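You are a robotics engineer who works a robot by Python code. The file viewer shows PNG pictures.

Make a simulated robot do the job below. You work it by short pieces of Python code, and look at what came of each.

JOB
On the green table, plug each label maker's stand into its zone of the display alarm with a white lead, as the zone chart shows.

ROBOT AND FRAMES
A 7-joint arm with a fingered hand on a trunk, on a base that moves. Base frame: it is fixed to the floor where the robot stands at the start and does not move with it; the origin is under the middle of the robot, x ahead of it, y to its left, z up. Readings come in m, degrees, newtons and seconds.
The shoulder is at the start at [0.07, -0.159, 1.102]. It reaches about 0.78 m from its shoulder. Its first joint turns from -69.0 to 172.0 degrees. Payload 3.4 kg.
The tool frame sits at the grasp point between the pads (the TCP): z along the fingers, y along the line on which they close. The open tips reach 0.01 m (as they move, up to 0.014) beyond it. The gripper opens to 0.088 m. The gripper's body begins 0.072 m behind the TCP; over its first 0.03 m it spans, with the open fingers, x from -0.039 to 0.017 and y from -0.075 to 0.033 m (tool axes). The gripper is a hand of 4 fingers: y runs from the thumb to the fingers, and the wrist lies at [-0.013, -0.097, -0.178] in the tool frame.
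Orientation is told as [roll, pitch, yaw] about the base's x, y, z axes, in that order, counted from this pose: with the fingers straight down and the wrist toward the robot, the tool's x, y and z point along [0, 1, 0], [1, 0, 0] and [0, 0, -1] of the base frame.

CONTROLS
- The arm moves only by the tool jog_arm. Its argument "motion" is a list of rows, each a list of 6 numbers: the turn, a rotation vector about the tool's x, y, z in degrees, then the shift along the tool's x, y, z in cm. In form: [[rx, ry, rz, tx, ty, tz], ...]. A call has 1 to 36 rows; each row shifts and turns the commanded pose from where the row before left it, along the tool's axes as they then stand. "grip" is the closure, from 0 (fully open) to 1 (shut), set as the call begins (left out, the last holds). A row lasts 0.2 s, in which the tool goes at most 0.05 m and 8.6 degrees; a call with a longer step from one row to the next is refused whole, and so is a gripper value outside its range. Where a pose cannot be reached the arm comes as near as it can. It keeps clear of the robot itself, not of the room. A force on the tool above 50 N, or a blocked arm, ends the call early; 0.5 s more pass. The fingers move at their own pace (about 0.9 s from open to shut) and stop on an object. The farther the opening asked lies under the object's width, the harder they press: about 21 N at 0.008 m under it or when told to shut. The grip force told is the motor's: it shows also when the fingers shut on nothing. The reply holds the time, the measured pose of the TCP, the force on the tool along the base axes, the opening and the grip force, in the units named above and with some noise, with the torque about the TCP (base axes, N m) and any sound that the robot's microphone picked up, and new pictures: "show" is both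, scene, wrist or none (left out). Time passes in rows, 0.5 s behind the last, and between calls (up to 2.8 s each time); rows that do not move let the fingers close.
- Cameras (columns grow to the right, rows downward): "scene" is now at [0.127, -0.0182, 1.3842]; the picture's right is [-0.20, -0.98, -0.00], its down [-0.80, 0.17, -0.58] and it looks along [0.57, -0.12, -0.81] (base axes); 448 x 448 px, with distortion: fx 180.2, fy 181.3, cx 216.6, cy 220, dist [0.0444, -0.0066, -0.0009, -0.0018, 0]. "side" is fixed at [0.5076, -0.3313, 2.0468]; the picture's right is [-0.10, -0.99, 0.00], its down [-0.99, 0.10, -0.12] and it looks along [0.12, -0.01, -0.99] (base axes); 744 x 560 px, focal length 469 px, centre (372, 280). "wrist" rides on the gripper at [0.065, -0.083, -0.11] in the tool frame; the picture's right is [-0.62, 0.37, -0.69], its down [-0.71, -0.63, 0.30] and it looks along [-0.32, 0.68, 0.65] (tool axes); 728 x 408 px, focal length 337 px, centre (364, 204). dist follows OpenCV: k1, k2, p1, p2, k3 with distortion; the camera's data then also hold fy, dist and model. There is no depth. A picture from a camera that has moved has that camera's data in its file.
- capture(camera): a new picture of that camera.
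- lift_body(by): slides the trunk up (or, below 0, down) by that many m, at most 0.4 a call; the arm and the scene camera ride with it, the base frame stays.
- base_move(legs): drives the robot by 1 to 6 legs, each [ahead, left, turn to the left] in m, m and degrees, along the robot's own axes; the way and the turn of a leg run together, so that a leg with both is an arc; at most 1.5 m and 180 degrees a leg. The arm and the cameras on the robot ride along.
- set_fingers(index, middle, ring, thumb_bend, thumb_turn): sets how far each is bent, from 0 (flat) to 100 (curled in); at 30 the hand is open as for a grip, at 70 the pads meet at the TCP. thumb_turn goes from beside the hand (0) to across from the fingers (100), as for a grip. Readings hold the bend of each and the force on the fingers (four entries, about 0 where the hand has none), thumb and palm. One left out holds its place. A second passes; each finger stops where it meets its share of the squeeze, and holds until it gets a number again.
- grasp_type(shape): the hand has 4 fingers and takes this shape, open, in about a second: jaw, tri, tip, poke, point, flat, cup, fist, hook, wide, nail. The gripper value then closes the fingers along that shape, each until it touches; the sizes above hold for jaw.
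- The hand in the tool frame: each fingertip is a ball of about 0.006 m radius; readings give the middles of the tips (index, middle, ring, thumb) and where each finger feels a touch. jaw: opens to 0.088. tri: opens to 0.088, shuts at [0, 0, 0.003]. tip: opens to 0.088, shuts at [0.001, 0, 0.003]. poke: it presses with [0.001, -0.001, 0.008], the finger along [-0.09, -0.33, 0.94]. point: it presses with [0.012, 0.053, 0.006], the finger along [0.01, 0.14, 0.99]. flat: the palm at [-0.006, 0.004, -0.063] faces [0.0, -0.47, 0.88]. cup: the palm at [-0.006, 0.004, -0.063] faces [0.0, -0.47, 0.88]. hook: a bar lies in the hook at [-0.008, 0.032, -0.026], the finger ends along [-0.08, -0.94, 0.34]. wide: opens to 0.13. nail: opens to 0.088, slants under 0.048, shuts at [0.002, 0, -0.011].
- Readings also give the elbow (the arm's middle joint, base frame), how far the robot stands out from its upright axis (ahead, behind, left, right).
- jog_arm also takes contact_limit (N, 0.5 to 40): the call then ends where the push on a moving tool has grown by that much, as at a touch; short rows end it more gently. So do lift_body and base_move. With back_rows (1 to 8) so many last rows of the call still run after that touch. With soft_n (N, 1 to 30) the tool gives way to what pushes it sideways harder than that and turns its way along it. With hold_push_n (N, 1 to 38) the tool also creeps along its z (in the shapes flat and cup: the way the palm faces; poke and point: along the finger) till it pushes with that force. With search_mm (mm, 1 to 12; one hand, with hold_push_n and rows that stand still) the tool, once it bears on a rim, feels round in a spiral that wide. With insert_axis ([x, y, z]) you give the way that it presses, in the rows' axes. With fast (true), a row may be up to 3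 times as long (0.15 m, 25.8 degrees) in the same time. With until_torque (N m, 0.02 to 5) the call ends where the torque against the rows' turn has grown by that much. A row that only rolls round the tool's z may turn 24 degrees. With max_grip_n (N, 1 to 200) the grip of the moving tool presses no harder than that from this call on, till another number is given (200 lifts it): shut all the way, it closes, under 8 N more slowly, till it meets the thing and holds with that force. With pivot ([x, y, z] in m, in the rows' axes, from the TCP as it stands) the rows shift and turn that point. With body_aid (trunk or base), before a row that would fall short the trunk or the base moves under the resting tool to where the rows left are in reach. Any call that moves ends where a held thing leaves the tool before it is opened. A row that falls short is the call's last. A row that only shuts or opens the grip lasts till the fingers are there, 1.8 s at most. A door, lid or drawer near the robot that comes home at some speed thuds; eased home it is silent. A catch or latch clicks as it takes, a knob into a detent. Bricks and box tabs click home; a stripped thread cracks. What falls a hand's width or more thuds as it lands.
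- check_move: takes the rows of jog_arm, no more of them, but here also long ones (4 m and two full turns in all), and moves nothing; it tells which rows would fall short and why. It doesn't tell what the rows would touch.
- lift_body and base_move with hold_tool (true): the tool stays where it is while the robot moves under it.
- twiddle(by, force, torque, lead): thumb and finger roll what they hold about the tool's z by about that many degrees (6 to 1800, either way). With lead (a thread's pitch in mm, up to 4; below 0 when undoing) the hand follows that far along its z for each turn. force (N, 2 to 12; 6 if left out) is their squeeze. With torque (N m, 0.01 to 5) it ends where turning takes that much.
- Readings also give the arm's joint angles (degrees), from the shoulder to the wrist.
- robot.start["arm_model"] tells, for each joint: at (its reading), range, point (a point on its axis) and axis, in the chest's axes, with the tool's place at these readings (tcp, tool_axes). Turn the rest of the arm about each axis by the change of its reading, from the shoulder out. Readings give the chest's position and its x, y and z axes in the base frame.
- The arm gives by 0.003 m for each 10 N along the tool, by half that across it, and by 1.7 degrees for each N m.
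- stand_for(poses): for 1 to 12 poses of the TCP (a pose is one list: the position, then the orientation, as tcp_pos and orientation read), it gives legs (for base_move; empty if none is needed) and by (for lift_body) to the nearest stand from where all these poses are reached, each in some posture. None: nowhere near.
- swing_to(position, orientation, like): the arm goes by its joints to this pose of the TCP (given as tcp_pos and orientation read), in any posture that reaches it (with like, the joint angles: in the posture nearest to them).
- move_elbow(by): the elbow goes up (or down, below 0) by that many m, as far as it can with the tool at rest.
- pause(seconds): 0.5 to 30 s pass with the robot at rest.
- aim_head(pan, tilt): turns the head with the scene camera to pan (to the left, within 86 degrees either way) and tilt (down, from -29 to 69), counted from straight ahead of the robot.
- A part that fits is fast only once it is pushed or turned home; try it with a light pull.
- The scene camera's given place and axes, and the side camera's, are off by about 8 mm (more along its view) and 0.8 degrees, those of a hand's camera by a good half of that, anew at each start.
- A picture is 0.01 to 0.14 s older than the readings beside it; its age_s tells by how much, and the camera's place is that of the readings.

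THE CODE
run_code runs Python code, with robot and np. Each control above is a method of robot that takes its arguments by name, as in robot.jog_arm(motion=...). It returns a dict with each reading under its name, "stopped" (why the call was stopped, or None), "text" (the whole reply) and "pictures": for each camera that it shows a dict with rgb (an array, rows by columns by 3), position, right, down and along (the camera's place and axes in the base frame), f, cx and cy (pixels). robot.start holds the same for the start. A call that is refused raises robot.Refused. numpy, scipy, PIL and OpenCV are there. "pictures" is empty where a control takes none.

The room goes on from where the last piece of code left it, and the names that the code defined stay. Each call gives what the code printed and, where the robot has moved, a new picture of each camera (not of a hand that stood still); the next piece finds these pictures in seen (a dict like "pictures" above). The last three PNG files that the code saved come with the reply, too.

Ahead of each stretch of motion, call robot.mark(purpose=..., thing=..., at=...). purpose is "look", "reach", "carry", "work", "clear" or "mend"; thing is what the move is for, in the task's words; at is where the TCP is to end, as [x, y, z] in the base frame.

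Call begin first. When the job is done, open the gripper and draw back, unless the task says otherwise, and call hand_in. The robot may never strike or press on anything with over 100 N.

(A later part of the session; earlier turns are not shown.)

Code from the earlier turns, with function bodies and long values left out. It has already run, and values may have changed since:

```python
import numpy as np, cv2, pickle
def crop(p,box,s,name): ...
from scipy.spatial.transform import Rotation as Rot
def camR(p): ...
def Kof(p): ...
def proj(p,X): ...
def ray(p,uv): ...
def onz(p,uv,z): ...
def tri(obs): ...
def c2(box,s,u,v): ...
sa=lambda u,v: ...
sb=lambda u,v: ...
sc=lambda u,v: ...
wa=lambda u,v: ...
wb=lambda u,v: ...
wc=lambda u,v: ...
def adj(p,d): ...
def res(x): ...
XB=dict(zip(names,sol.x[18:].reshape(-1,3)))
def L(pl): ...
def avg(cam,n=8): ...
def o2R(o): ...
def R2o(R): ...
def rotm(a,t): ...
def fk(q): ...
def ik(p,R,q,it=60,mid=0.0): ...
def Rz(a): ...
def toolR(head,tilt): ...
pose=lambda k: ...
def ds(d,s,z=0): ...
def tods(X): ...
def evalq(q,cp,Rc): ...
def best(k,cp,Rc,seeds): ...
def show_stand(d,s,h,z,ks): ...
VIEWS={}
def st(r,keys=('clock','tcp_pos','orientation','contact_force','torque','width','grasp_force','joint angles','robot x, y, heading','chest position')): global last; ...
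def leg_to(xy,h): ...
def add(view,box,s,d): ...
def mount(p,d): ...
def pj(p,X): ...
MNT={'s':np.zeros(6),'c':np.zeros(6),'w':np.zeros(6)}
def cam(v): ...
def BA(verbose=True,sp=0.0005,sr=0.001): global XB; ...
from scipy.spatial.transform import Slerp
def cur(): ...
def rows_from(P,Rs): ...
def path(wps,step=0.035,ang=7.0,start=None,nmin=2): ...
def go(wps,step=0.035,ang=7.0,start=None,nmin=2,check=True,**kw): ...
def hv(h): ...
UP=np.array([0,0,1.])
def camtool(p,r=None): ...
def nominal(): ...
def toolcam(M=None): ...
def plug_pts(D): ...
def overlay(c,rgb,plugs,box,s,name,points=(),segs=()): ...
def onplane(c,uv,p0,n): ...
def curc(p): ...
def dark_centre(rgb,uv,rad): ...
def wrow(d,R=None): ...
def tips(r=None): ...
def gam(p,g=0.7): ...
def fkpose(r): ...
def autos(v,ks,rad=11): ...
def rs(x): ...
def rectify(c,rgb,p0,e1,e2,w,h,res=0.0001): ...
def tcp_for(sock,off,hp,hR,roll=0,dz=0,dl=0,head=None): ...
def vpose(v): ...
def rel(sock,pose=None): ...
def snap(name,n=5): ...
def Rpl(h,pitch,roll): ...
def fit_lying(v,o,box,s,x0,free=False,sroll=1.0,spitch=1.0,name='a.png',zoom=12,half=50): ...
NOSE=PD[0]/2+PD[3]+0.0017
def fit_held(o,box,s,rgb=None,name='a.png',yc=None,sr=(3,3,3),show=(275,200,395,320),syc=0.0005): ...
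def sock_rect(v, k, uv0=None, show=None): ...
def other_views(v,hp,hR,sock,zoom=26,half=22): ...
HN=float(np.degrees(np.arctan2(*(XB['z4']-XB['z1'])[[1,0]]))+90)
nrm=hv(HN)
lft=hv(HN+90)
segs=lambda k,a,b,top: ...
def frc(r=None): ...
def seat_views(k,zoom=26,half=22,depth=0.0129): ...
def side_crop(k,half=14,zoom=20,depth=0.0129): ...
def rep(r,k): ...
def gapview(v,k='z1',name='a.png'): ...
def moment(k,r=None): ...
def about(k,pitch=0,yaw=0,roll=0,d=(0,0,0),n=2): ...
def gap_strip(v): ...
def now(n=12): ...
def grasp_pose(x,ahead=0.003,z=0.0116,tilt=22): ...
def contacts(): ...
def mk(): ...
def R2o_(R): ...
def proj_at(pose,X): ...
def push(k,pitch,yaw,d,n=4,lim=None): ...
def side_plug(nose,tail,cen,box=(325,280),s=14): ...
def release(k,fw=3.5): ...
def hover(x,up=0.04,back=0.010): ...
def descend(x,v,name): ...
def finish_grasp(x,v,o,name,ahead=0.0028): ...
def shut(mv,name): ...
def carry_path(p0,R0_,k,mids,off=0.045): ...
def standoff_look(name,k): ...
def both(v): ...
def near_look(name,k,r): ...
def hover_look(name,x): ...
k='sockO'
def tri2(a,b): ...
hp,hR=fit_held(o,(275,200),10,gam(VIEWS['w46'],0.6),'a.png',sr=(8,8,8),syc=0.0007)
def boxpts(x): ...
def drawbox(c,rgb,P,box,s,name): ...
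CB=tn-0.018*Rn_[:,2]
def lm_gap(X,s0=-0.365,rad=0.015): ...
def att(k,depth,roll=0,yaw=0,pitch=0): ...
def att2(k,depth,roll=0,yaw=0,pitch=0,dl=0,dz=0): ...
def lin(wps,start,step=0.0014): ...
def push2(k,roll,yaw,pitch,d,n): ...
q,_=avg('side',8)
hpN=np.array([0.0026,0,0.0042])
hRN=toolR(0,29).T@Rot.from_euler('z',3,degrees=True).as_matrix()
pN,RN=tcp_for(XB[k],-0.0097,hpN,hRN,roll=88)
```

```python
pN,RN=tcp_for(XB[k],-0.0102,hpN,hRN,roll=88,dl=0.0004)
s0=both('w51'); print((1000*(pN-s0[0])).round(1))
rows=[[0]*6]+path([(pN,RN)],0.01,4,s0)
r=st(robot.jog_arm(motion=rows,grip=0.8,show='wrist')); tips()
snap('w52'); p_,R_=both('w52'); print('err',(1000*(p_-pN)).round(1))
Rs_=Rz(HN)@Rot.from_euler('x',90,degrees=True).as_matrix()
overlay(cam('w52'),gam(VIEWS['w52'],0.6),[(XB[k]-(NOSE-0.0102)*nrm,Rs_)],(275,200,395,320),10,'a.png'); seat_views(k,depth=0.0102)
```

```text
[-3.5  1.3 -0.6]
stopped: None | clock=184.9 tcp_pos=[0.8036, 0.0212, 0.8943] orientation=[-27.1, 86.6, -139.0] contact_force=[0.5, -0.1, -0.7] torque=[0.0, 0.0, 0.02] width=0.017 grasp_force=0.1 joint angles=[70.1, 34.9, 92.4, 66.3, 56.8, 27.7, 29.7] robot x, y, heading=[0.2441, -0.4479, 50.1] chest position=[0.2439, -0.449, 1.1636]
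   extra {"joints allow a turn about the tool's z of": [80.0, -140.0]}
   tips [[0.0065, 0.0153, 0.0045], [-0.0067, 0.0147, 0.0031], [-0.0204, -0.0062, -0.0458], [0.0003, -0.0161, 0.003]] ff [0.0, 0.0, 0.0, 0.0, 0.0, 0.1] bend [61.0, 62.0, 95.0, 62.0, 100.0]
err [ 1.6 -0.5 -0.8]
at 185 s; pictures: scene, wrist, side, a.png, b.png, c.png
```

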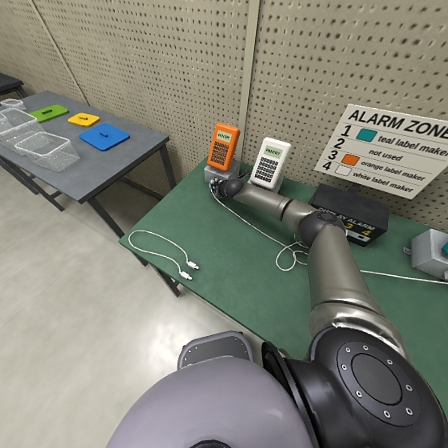

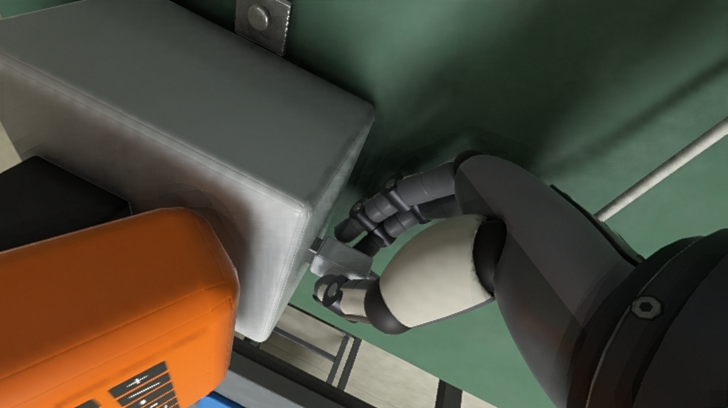

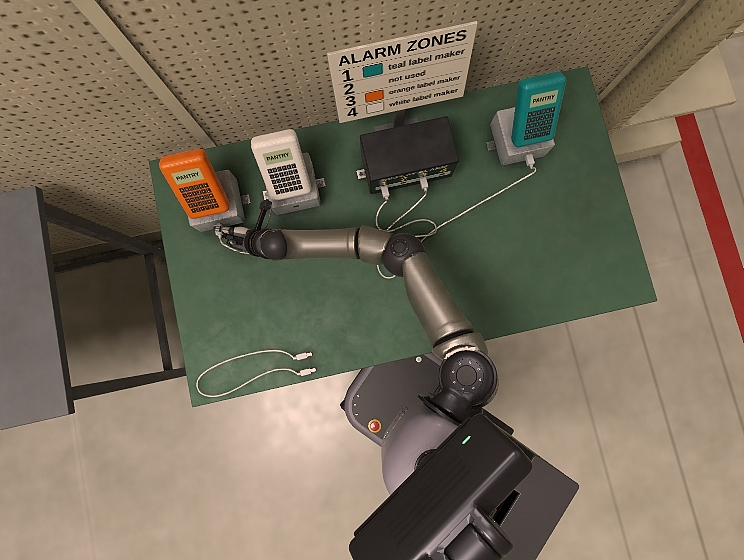

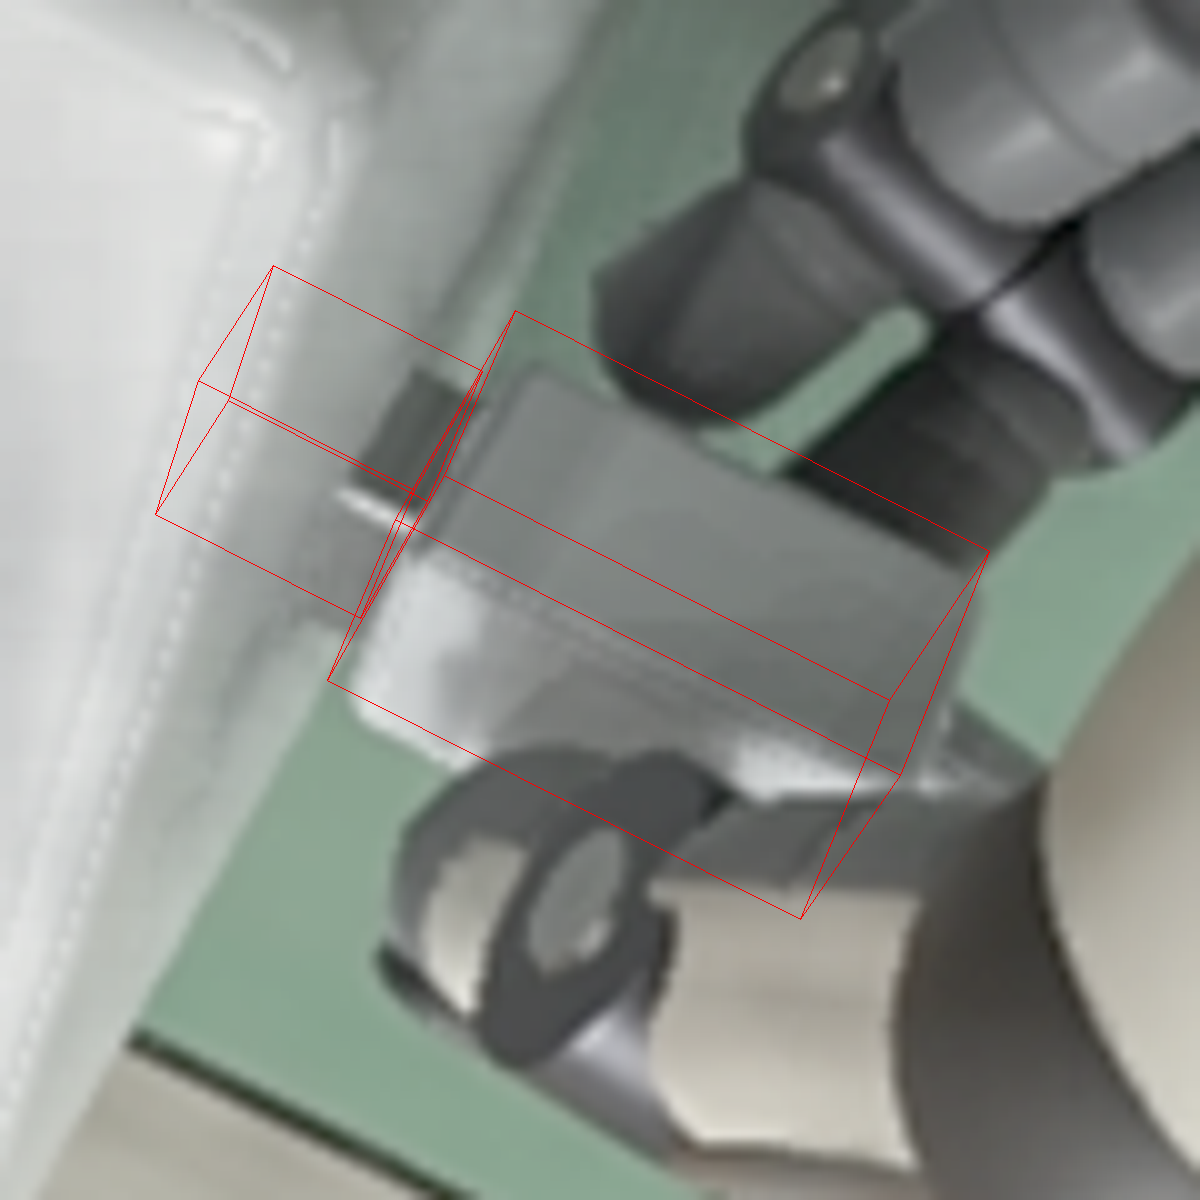

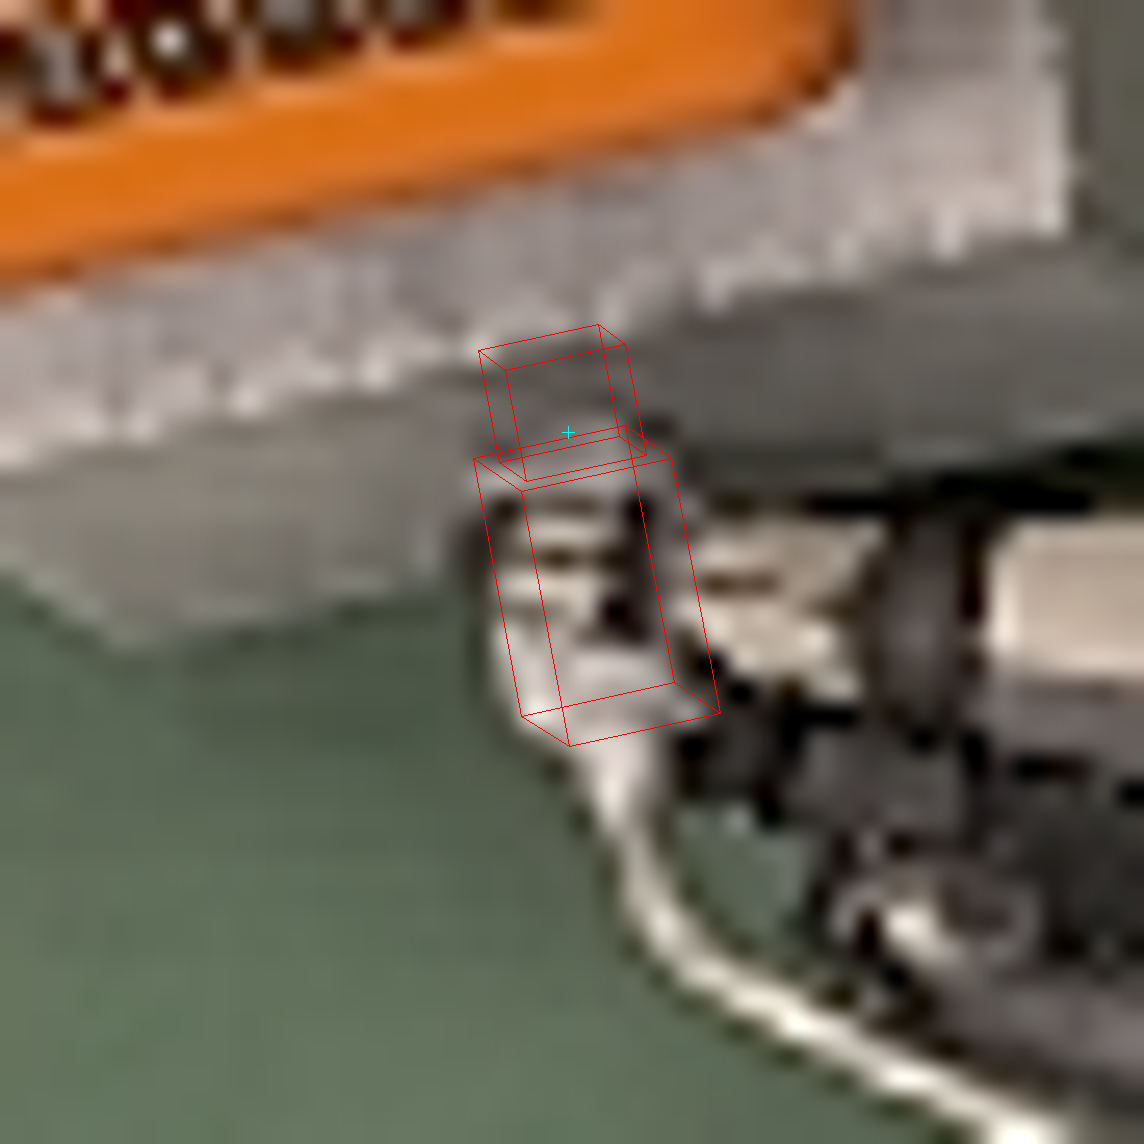

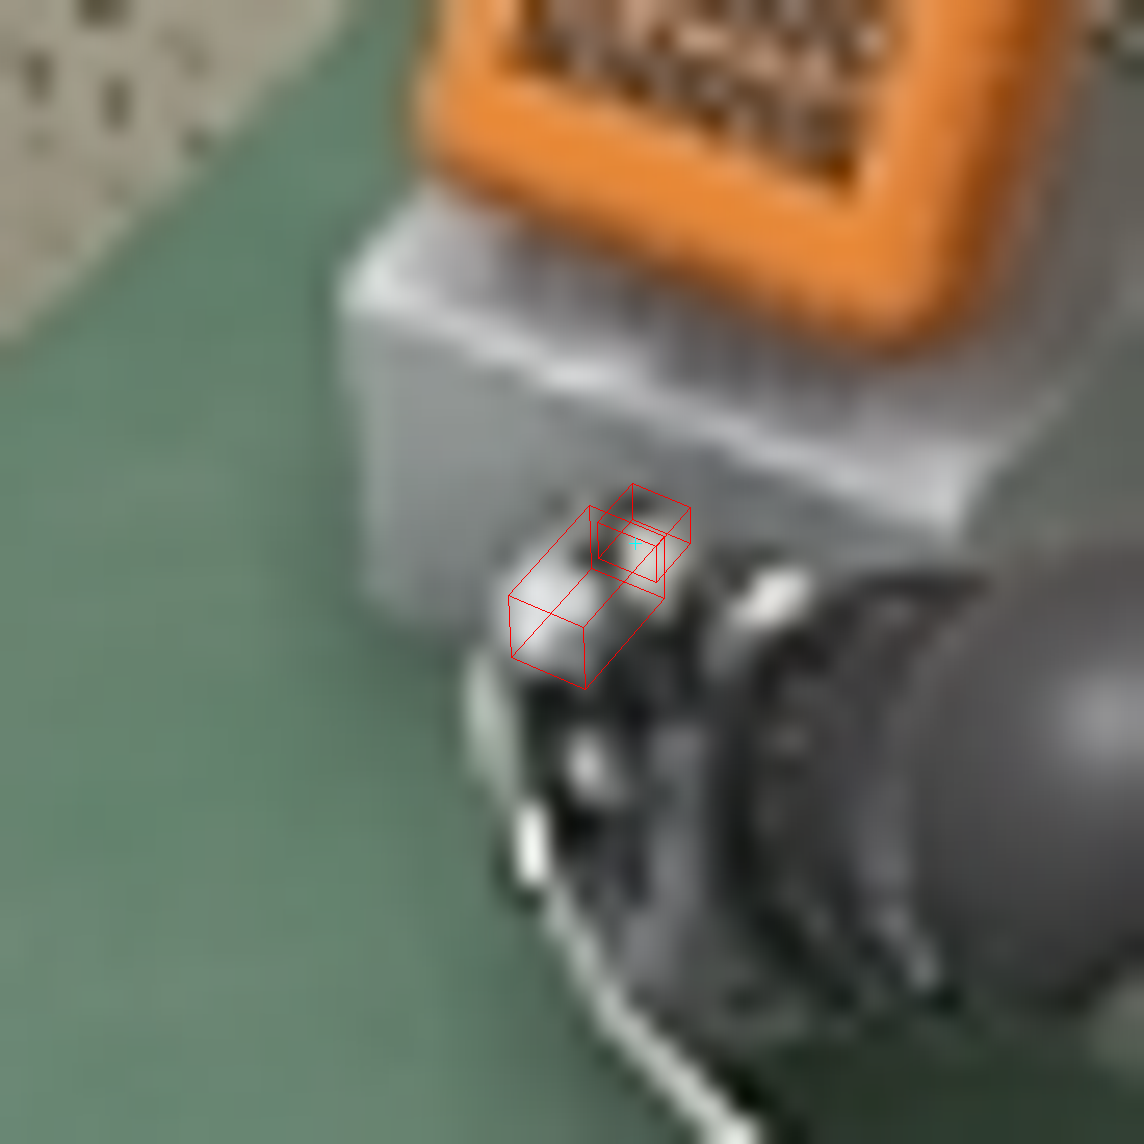

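```python
r=st(robot.jog_arm(motion=[wrow(1e-3*(-1.3*nrm+1.6*lft+1.0*UP))]+[[0]*6]*3,grip=1.0,show='wrist')); tips(); print(frc(),moment(k))
snap('w53'); crop(gam(VIEWS['w53'],0.6),(275,200,395,320),10,'a.png')
hp,hR=hpN,hRN; contacts()
```

```text
stopped: None | clock=186.2 tcp_pos=[0.8032, 0.0213, 0.8944] orientation=[-26.7, 86.5, -138.6] contact_force=[3.1, 0.6, -0.1] torque=[-0.04, -0.03, 0.01] width=0.0081 grasp_force=20.8 joint angles=[70.2, 34.8, 92.5, 66.5, 56.2, 28.0, 30.3] robot x, y, heading=[0.2441, -0.4479, 50.1] chest position=[0.2448, -0.4478, 1.1644]
   extra {'mean force': [1.79, -0.08, -0.12], 'touch': [[0.0069, 0.0068, 0.003], [-0.0075, 0.0072, 0.003], None, [0.0004, -0.0064, 0.002]], "joints allow a turn about the tool's z of": [80.0, -140.0]}
   tips [[0.0069, 0.0098, 0.0045], [-0.0074, 0.0093, 0.0027], [-0.0209, -0.0059, -0.0507], [-0.0004, -0.0113, 0.0026]] ff [11.2, 9.4, 0.0, 0.0, 20.3, 0.0] bend [66.0, 66.0, 99.0, 65.0, 100.0]
[ 1.8 -0.3 -0.1] [-0.043 -0.029  0.023]
   i [ 2.8 -7.   3.1]
   m [-9.8 -6.7 -3.8]
   t [-2.7  6.5  0.9]
at 186 s; pictures: scene, wrist, side, a.png
```

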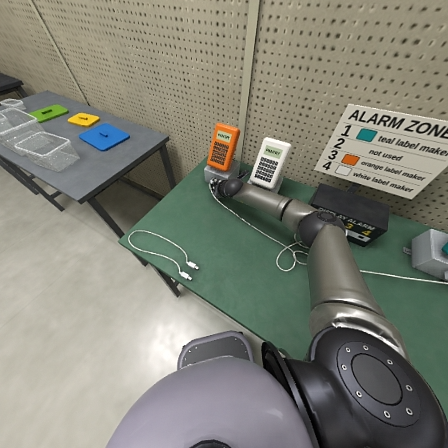

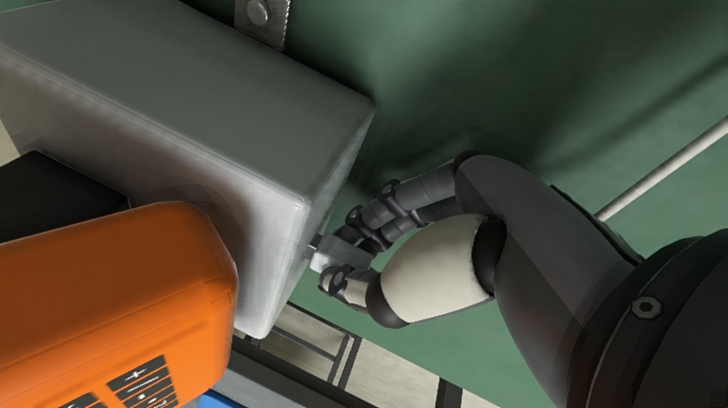

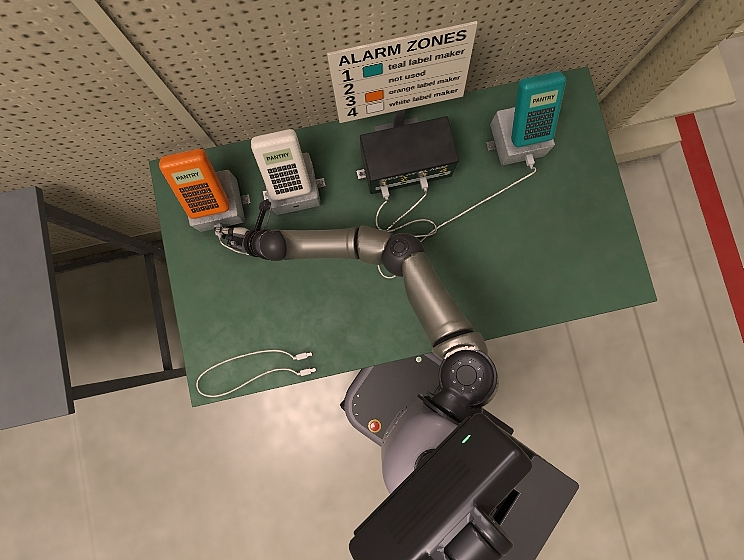

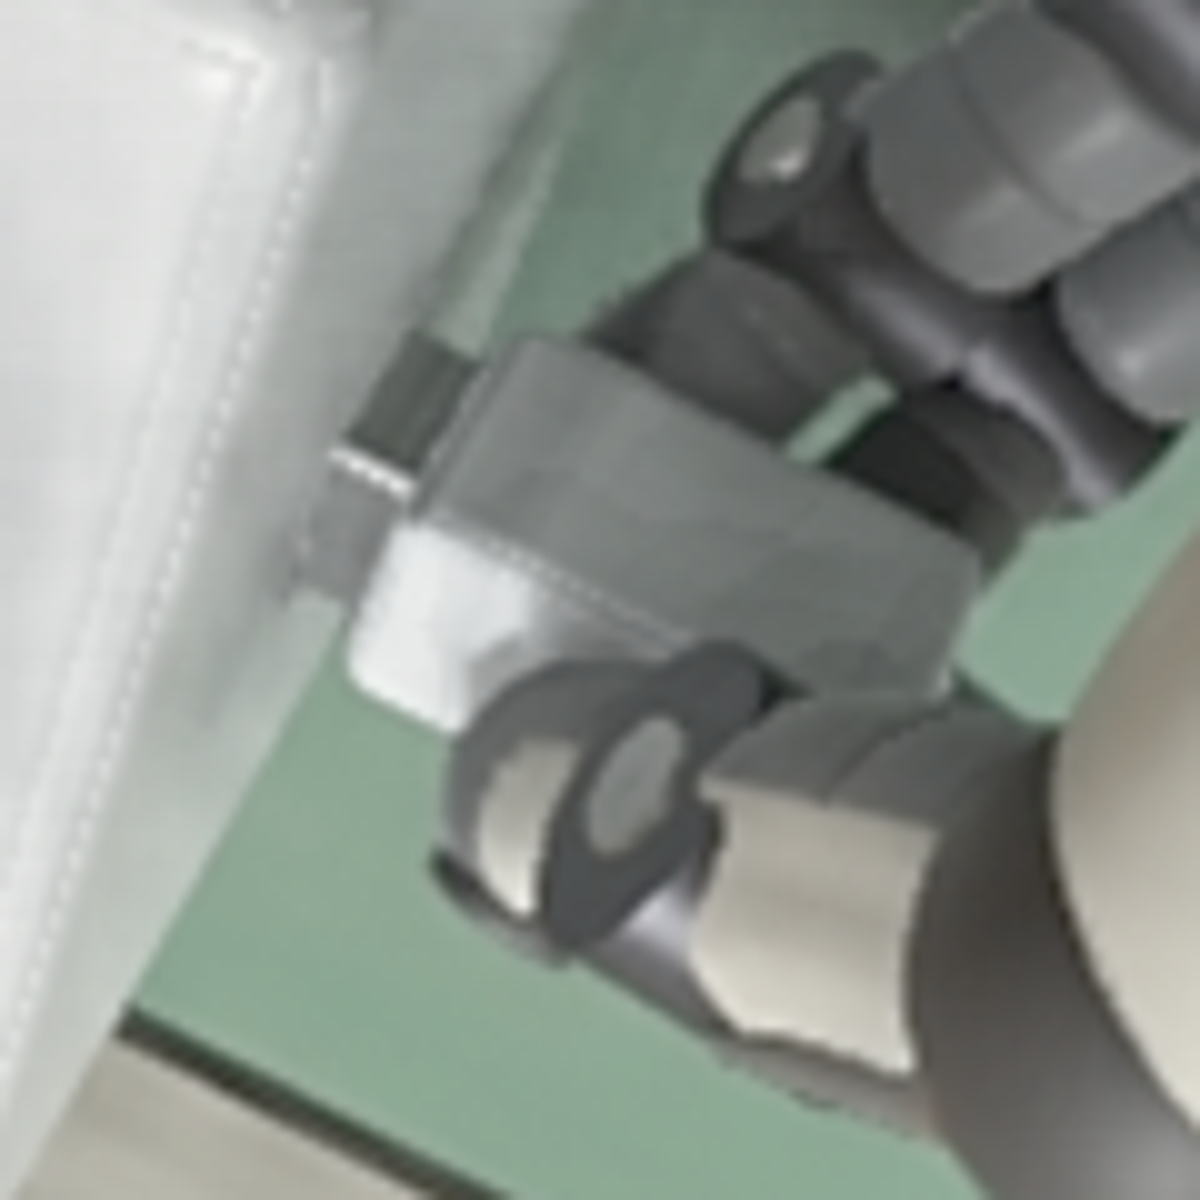

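```python
robot.mark(purpose='work',thing="press the white lead's plug home in the orange label maker's stand",at=tcp_for(XB[k],-0.0129,hp,hR,roll=88)[0].round(4).tolist())
r=push(k,3.5,0,(17,0,1.0),n=9); p_,R_=cur(); print('gap',lm_gap(p_+R_@CB))
snap('w54'); crop(gam(VIEWS['w54'],0.6),(275,200,395,320),10,'a.png'); seat_views(k)
```

```text
stopped: None | clock=188.6 tcp_pos=[0.8099, 0.0243, 0.8958] orientation=[-43.3, 83.3, -154.9] contact_force=[-15.6, -5.3, -5.3] torque=[-0.01, 0.02, 0.05] width=0.0084 grasp_force=21.6 joint angles=[71.3, 33.5, 92.4, 61.5, 69.7, 28.0, 19.6] robot x, y, heading=[0.244, -0.4479, 50.1] chest position=[0.2405, -0.4478, 1.1632]
   extra {'mean force': [-14.94, -5.14, -3.99], 'touch': [[0.0059, 0.0068, 0.0038], [-0.0095, 0.0082, 0.0037], None, [-0.0026, -0.0053, 0.002]], "joints allow a turn about the tool's z of": [60.0, -140.0], 'heard': 'snap'}
   tips [[0.0063, 0.01, 0.0045], [-0.0089, 0.0113, 0.003], [-0.0208, -0.0029, -0.0549], [-0.0021, -0.0104, 0.0023]] ff [13.3, 11.9, 0.1, 0.0, 19.8, 0.0] bend [66.0, 65.0, 100.0, 65.0, 100.0]
[18.1  1.2 -1.4] [18.9  1.  -1.1] F [-15.5  -3.3  -4. ]
   M [ 0.    -0.052  0.08 ] heard snap
gap 0.014396331959454493
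at 189 s; pictures: scene, wrist, side, a.png, b.png, c.png
```

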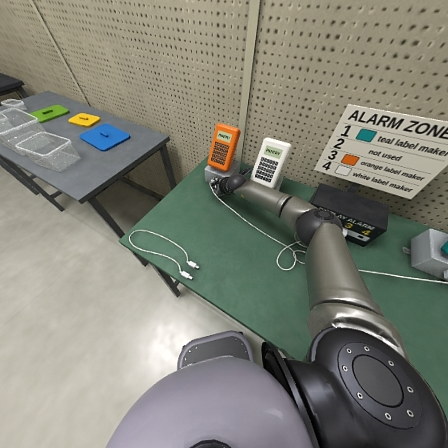

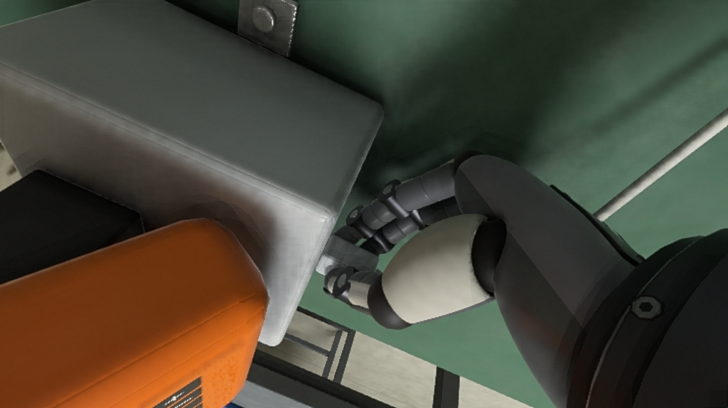

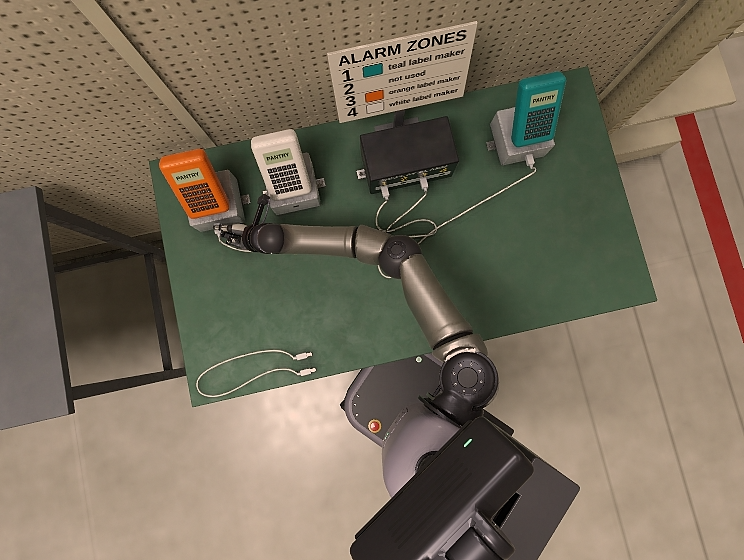

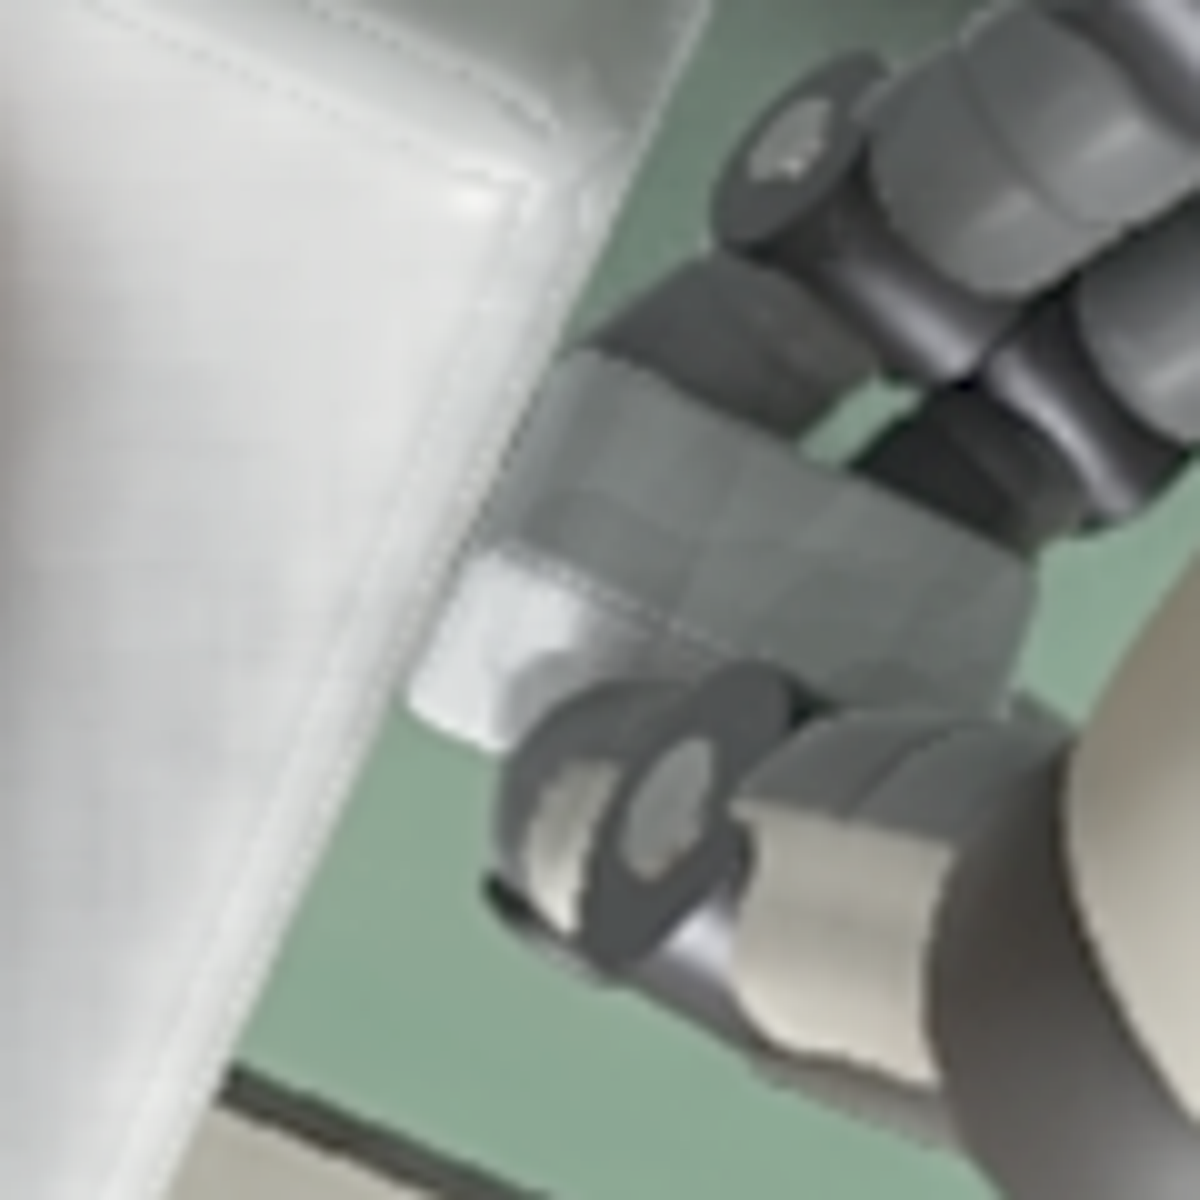

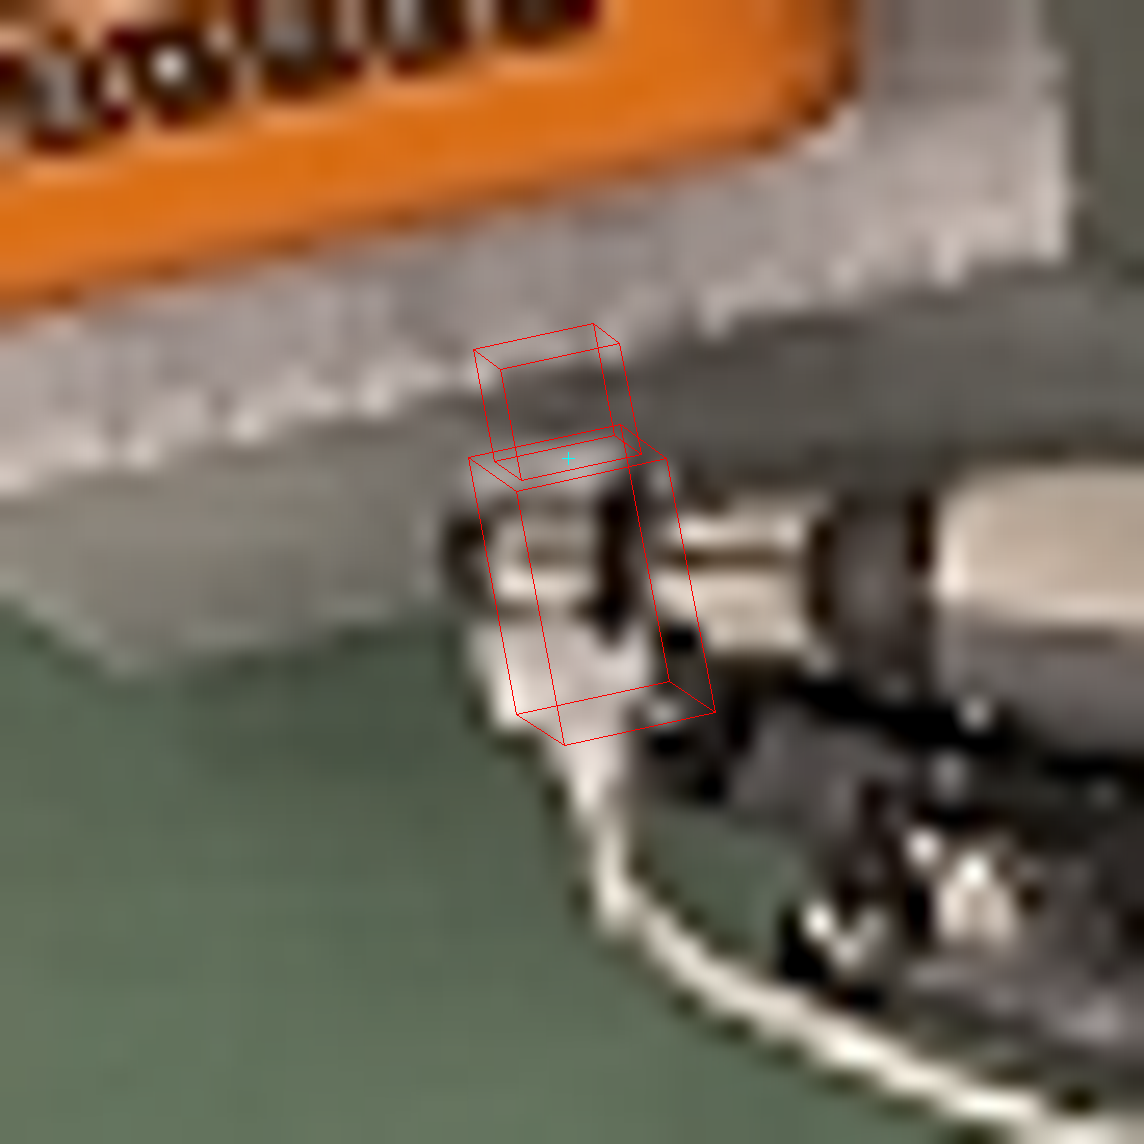

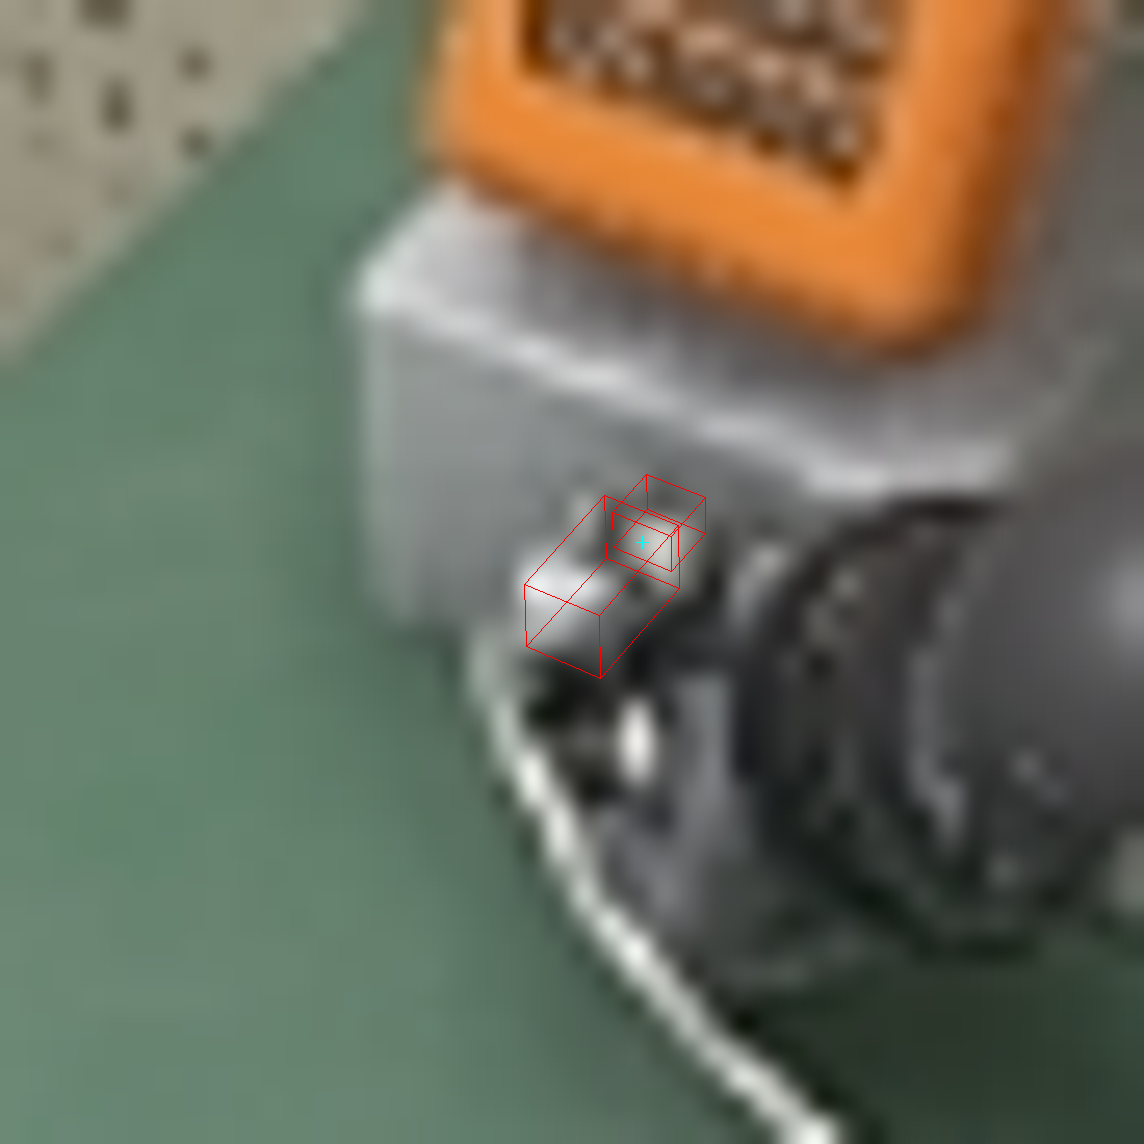

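```python
r=push(k,-3.8,0,(-16.5,0,-1.0),n=7)
snap('w55'); crop(gam(VIEWS['w55'],0.6),(275,200,395,320),10,'a.png')
```

```text
stopped: None | clock=190.5 tcp_pos=[0.8064, 0.0232, 0.8959] orientation=[-21.0, 86.9, -133.0] contact_force=[5.2, 0.0, 0.2] torque=[-0.03, 0.0, 0.01] width=0.0079 grasp_force=21.1 joint angles=[70.8, 34.6, 91.7, 66.0, 56.0, 27.8, 30.9] robot x, y, heading=[0.2442, -0.4478, 50.0] chest position=[0.2464, -0.449, 1.1639]
   extra {'mean force': [4.94, 0.25, 0.33], 'touch': [[0.0069, 0.0067, 0.0034], [-0.0083, 0.007, 0.0037], None, [0.0014, -0.0069, 0.0018]], "joints allow a turn about the tool's z of": [80.0, -140.0]}
   tips [[0.0069, 0.0098, 0.0043], [-0.0082, 0.0095, 0.0034], [-0.0208, -0.0029, -0.0549], [0.001, -0.0101, 0.0026]] ff [11.4, 9.4, 0.0, 0.1, 19.6, 0.0] bend [66.0, 67.0, 100.0, 65.0, 100.0]
[14.6  0.4  0.8] [14.7  1.4  1.4] F [ 4.9 -0.4  0.3]
   M [-0.03   0.014  0.027] heard None
at 191 s; pictures: scene, wrist, side, a.png
```

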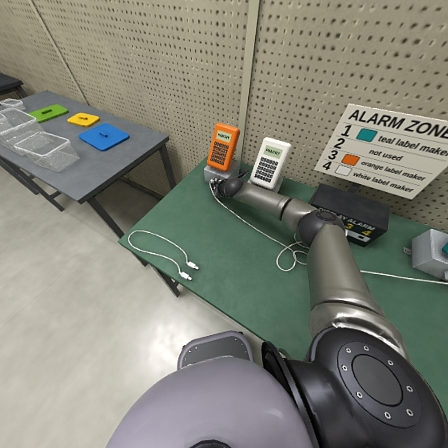

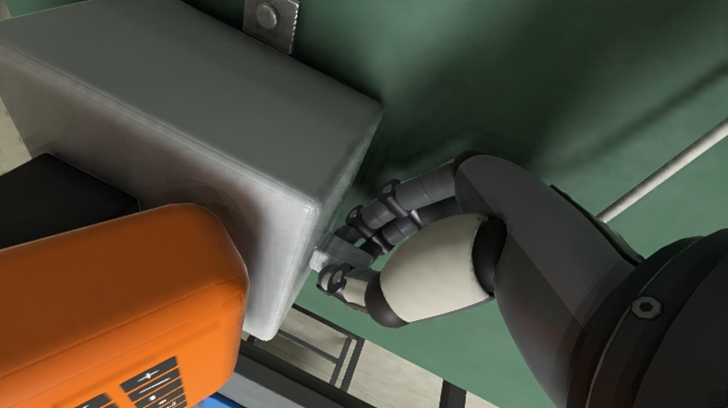

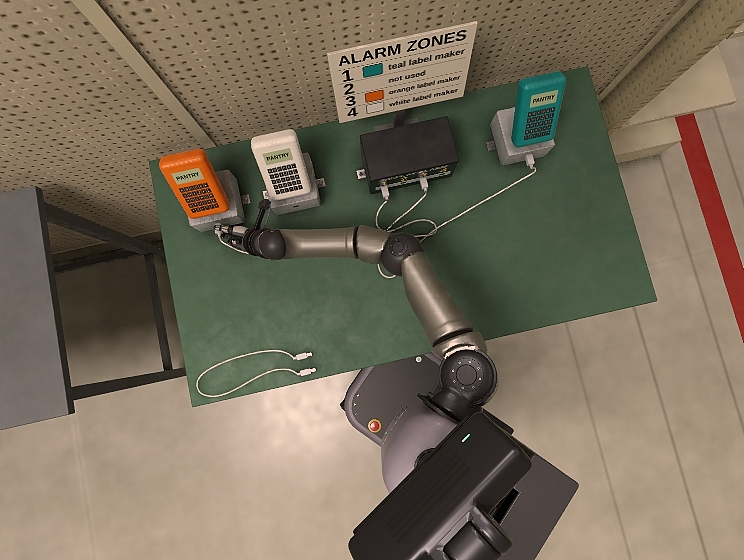

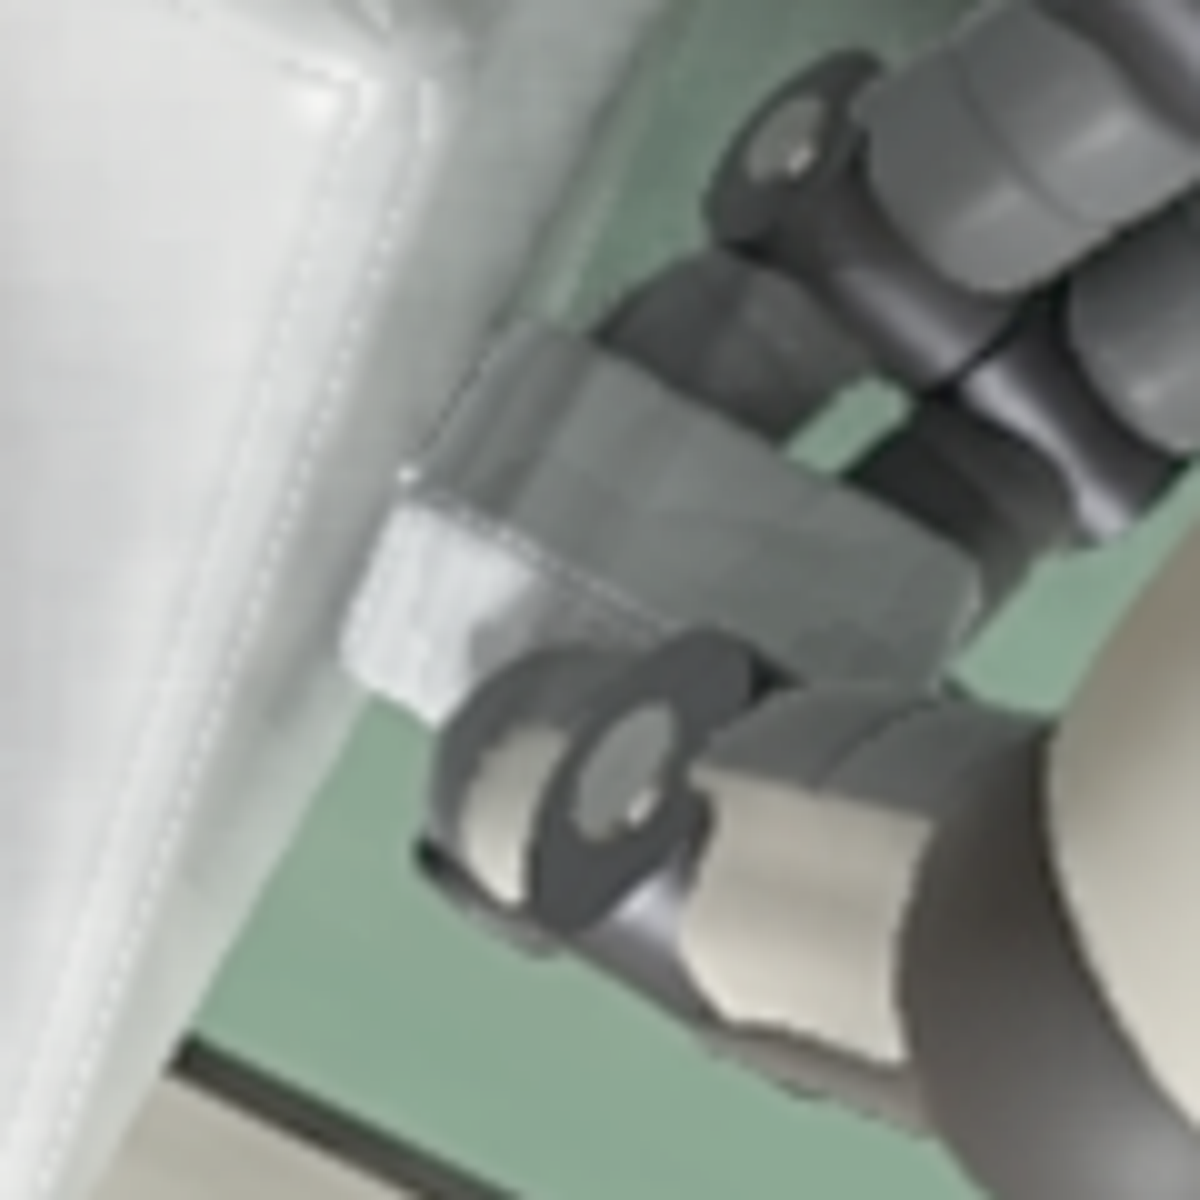

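```python
p,R=cur()
gaps=[round(1000*lm_gap(p+0.003*nrm-t*R[:,2]+t*0.25*UP+R@CB),1) for t in (0,0.01,0.02,0.028)]; print(gaps)
if min(gaps)>8:
    r=release(k,fw=3.0); seat_views(k)
    q,_=avg('side',10); cs=mount(q,MNT['s']); crop(gam(q,0.8),(270,330,330,390),18,'a.png')
```

```text
[np.float64(20.8), np.float64(23.9), np.float64(29.0), np.float64(33.6)]
stopped: None | clock=192.1 tcp_pos=[0.7913, -0.0011, 0.9043] orientation=[-22.4, 86.6, -134.4] contact_force=[0.4, -0.1, -0.2] torque=[0.01, -0.02, 0.0] width=0.0208 grasp_force=0.2 joint angles=[70.1, 41.3, 92.3, 77.5, 49.5, 30.8, 38.1] robot x, y, heading=[0.244, -0.4478, 50.1] chest position=[0.2444, -0.4488, 1.163]
   extra {"joints allow a turn about the tool's z of": [120.0, -190.0]}
   tips [[0.0062, 0.0161, 0.0034], [-0.0065, 0.0163, 0.0023], [-0.0204, -0.0063, -0.048], [0.0002, -0.0166, 0.0021]] ff [0.0, 0.0, 0.0, 0.0, 0.0, 0.1] bend [61.0, 61.0, 95.0, 60.0, 100.0]
at 192 s; pictures: scene, wrist, side, b.png, c.png, a.png
```

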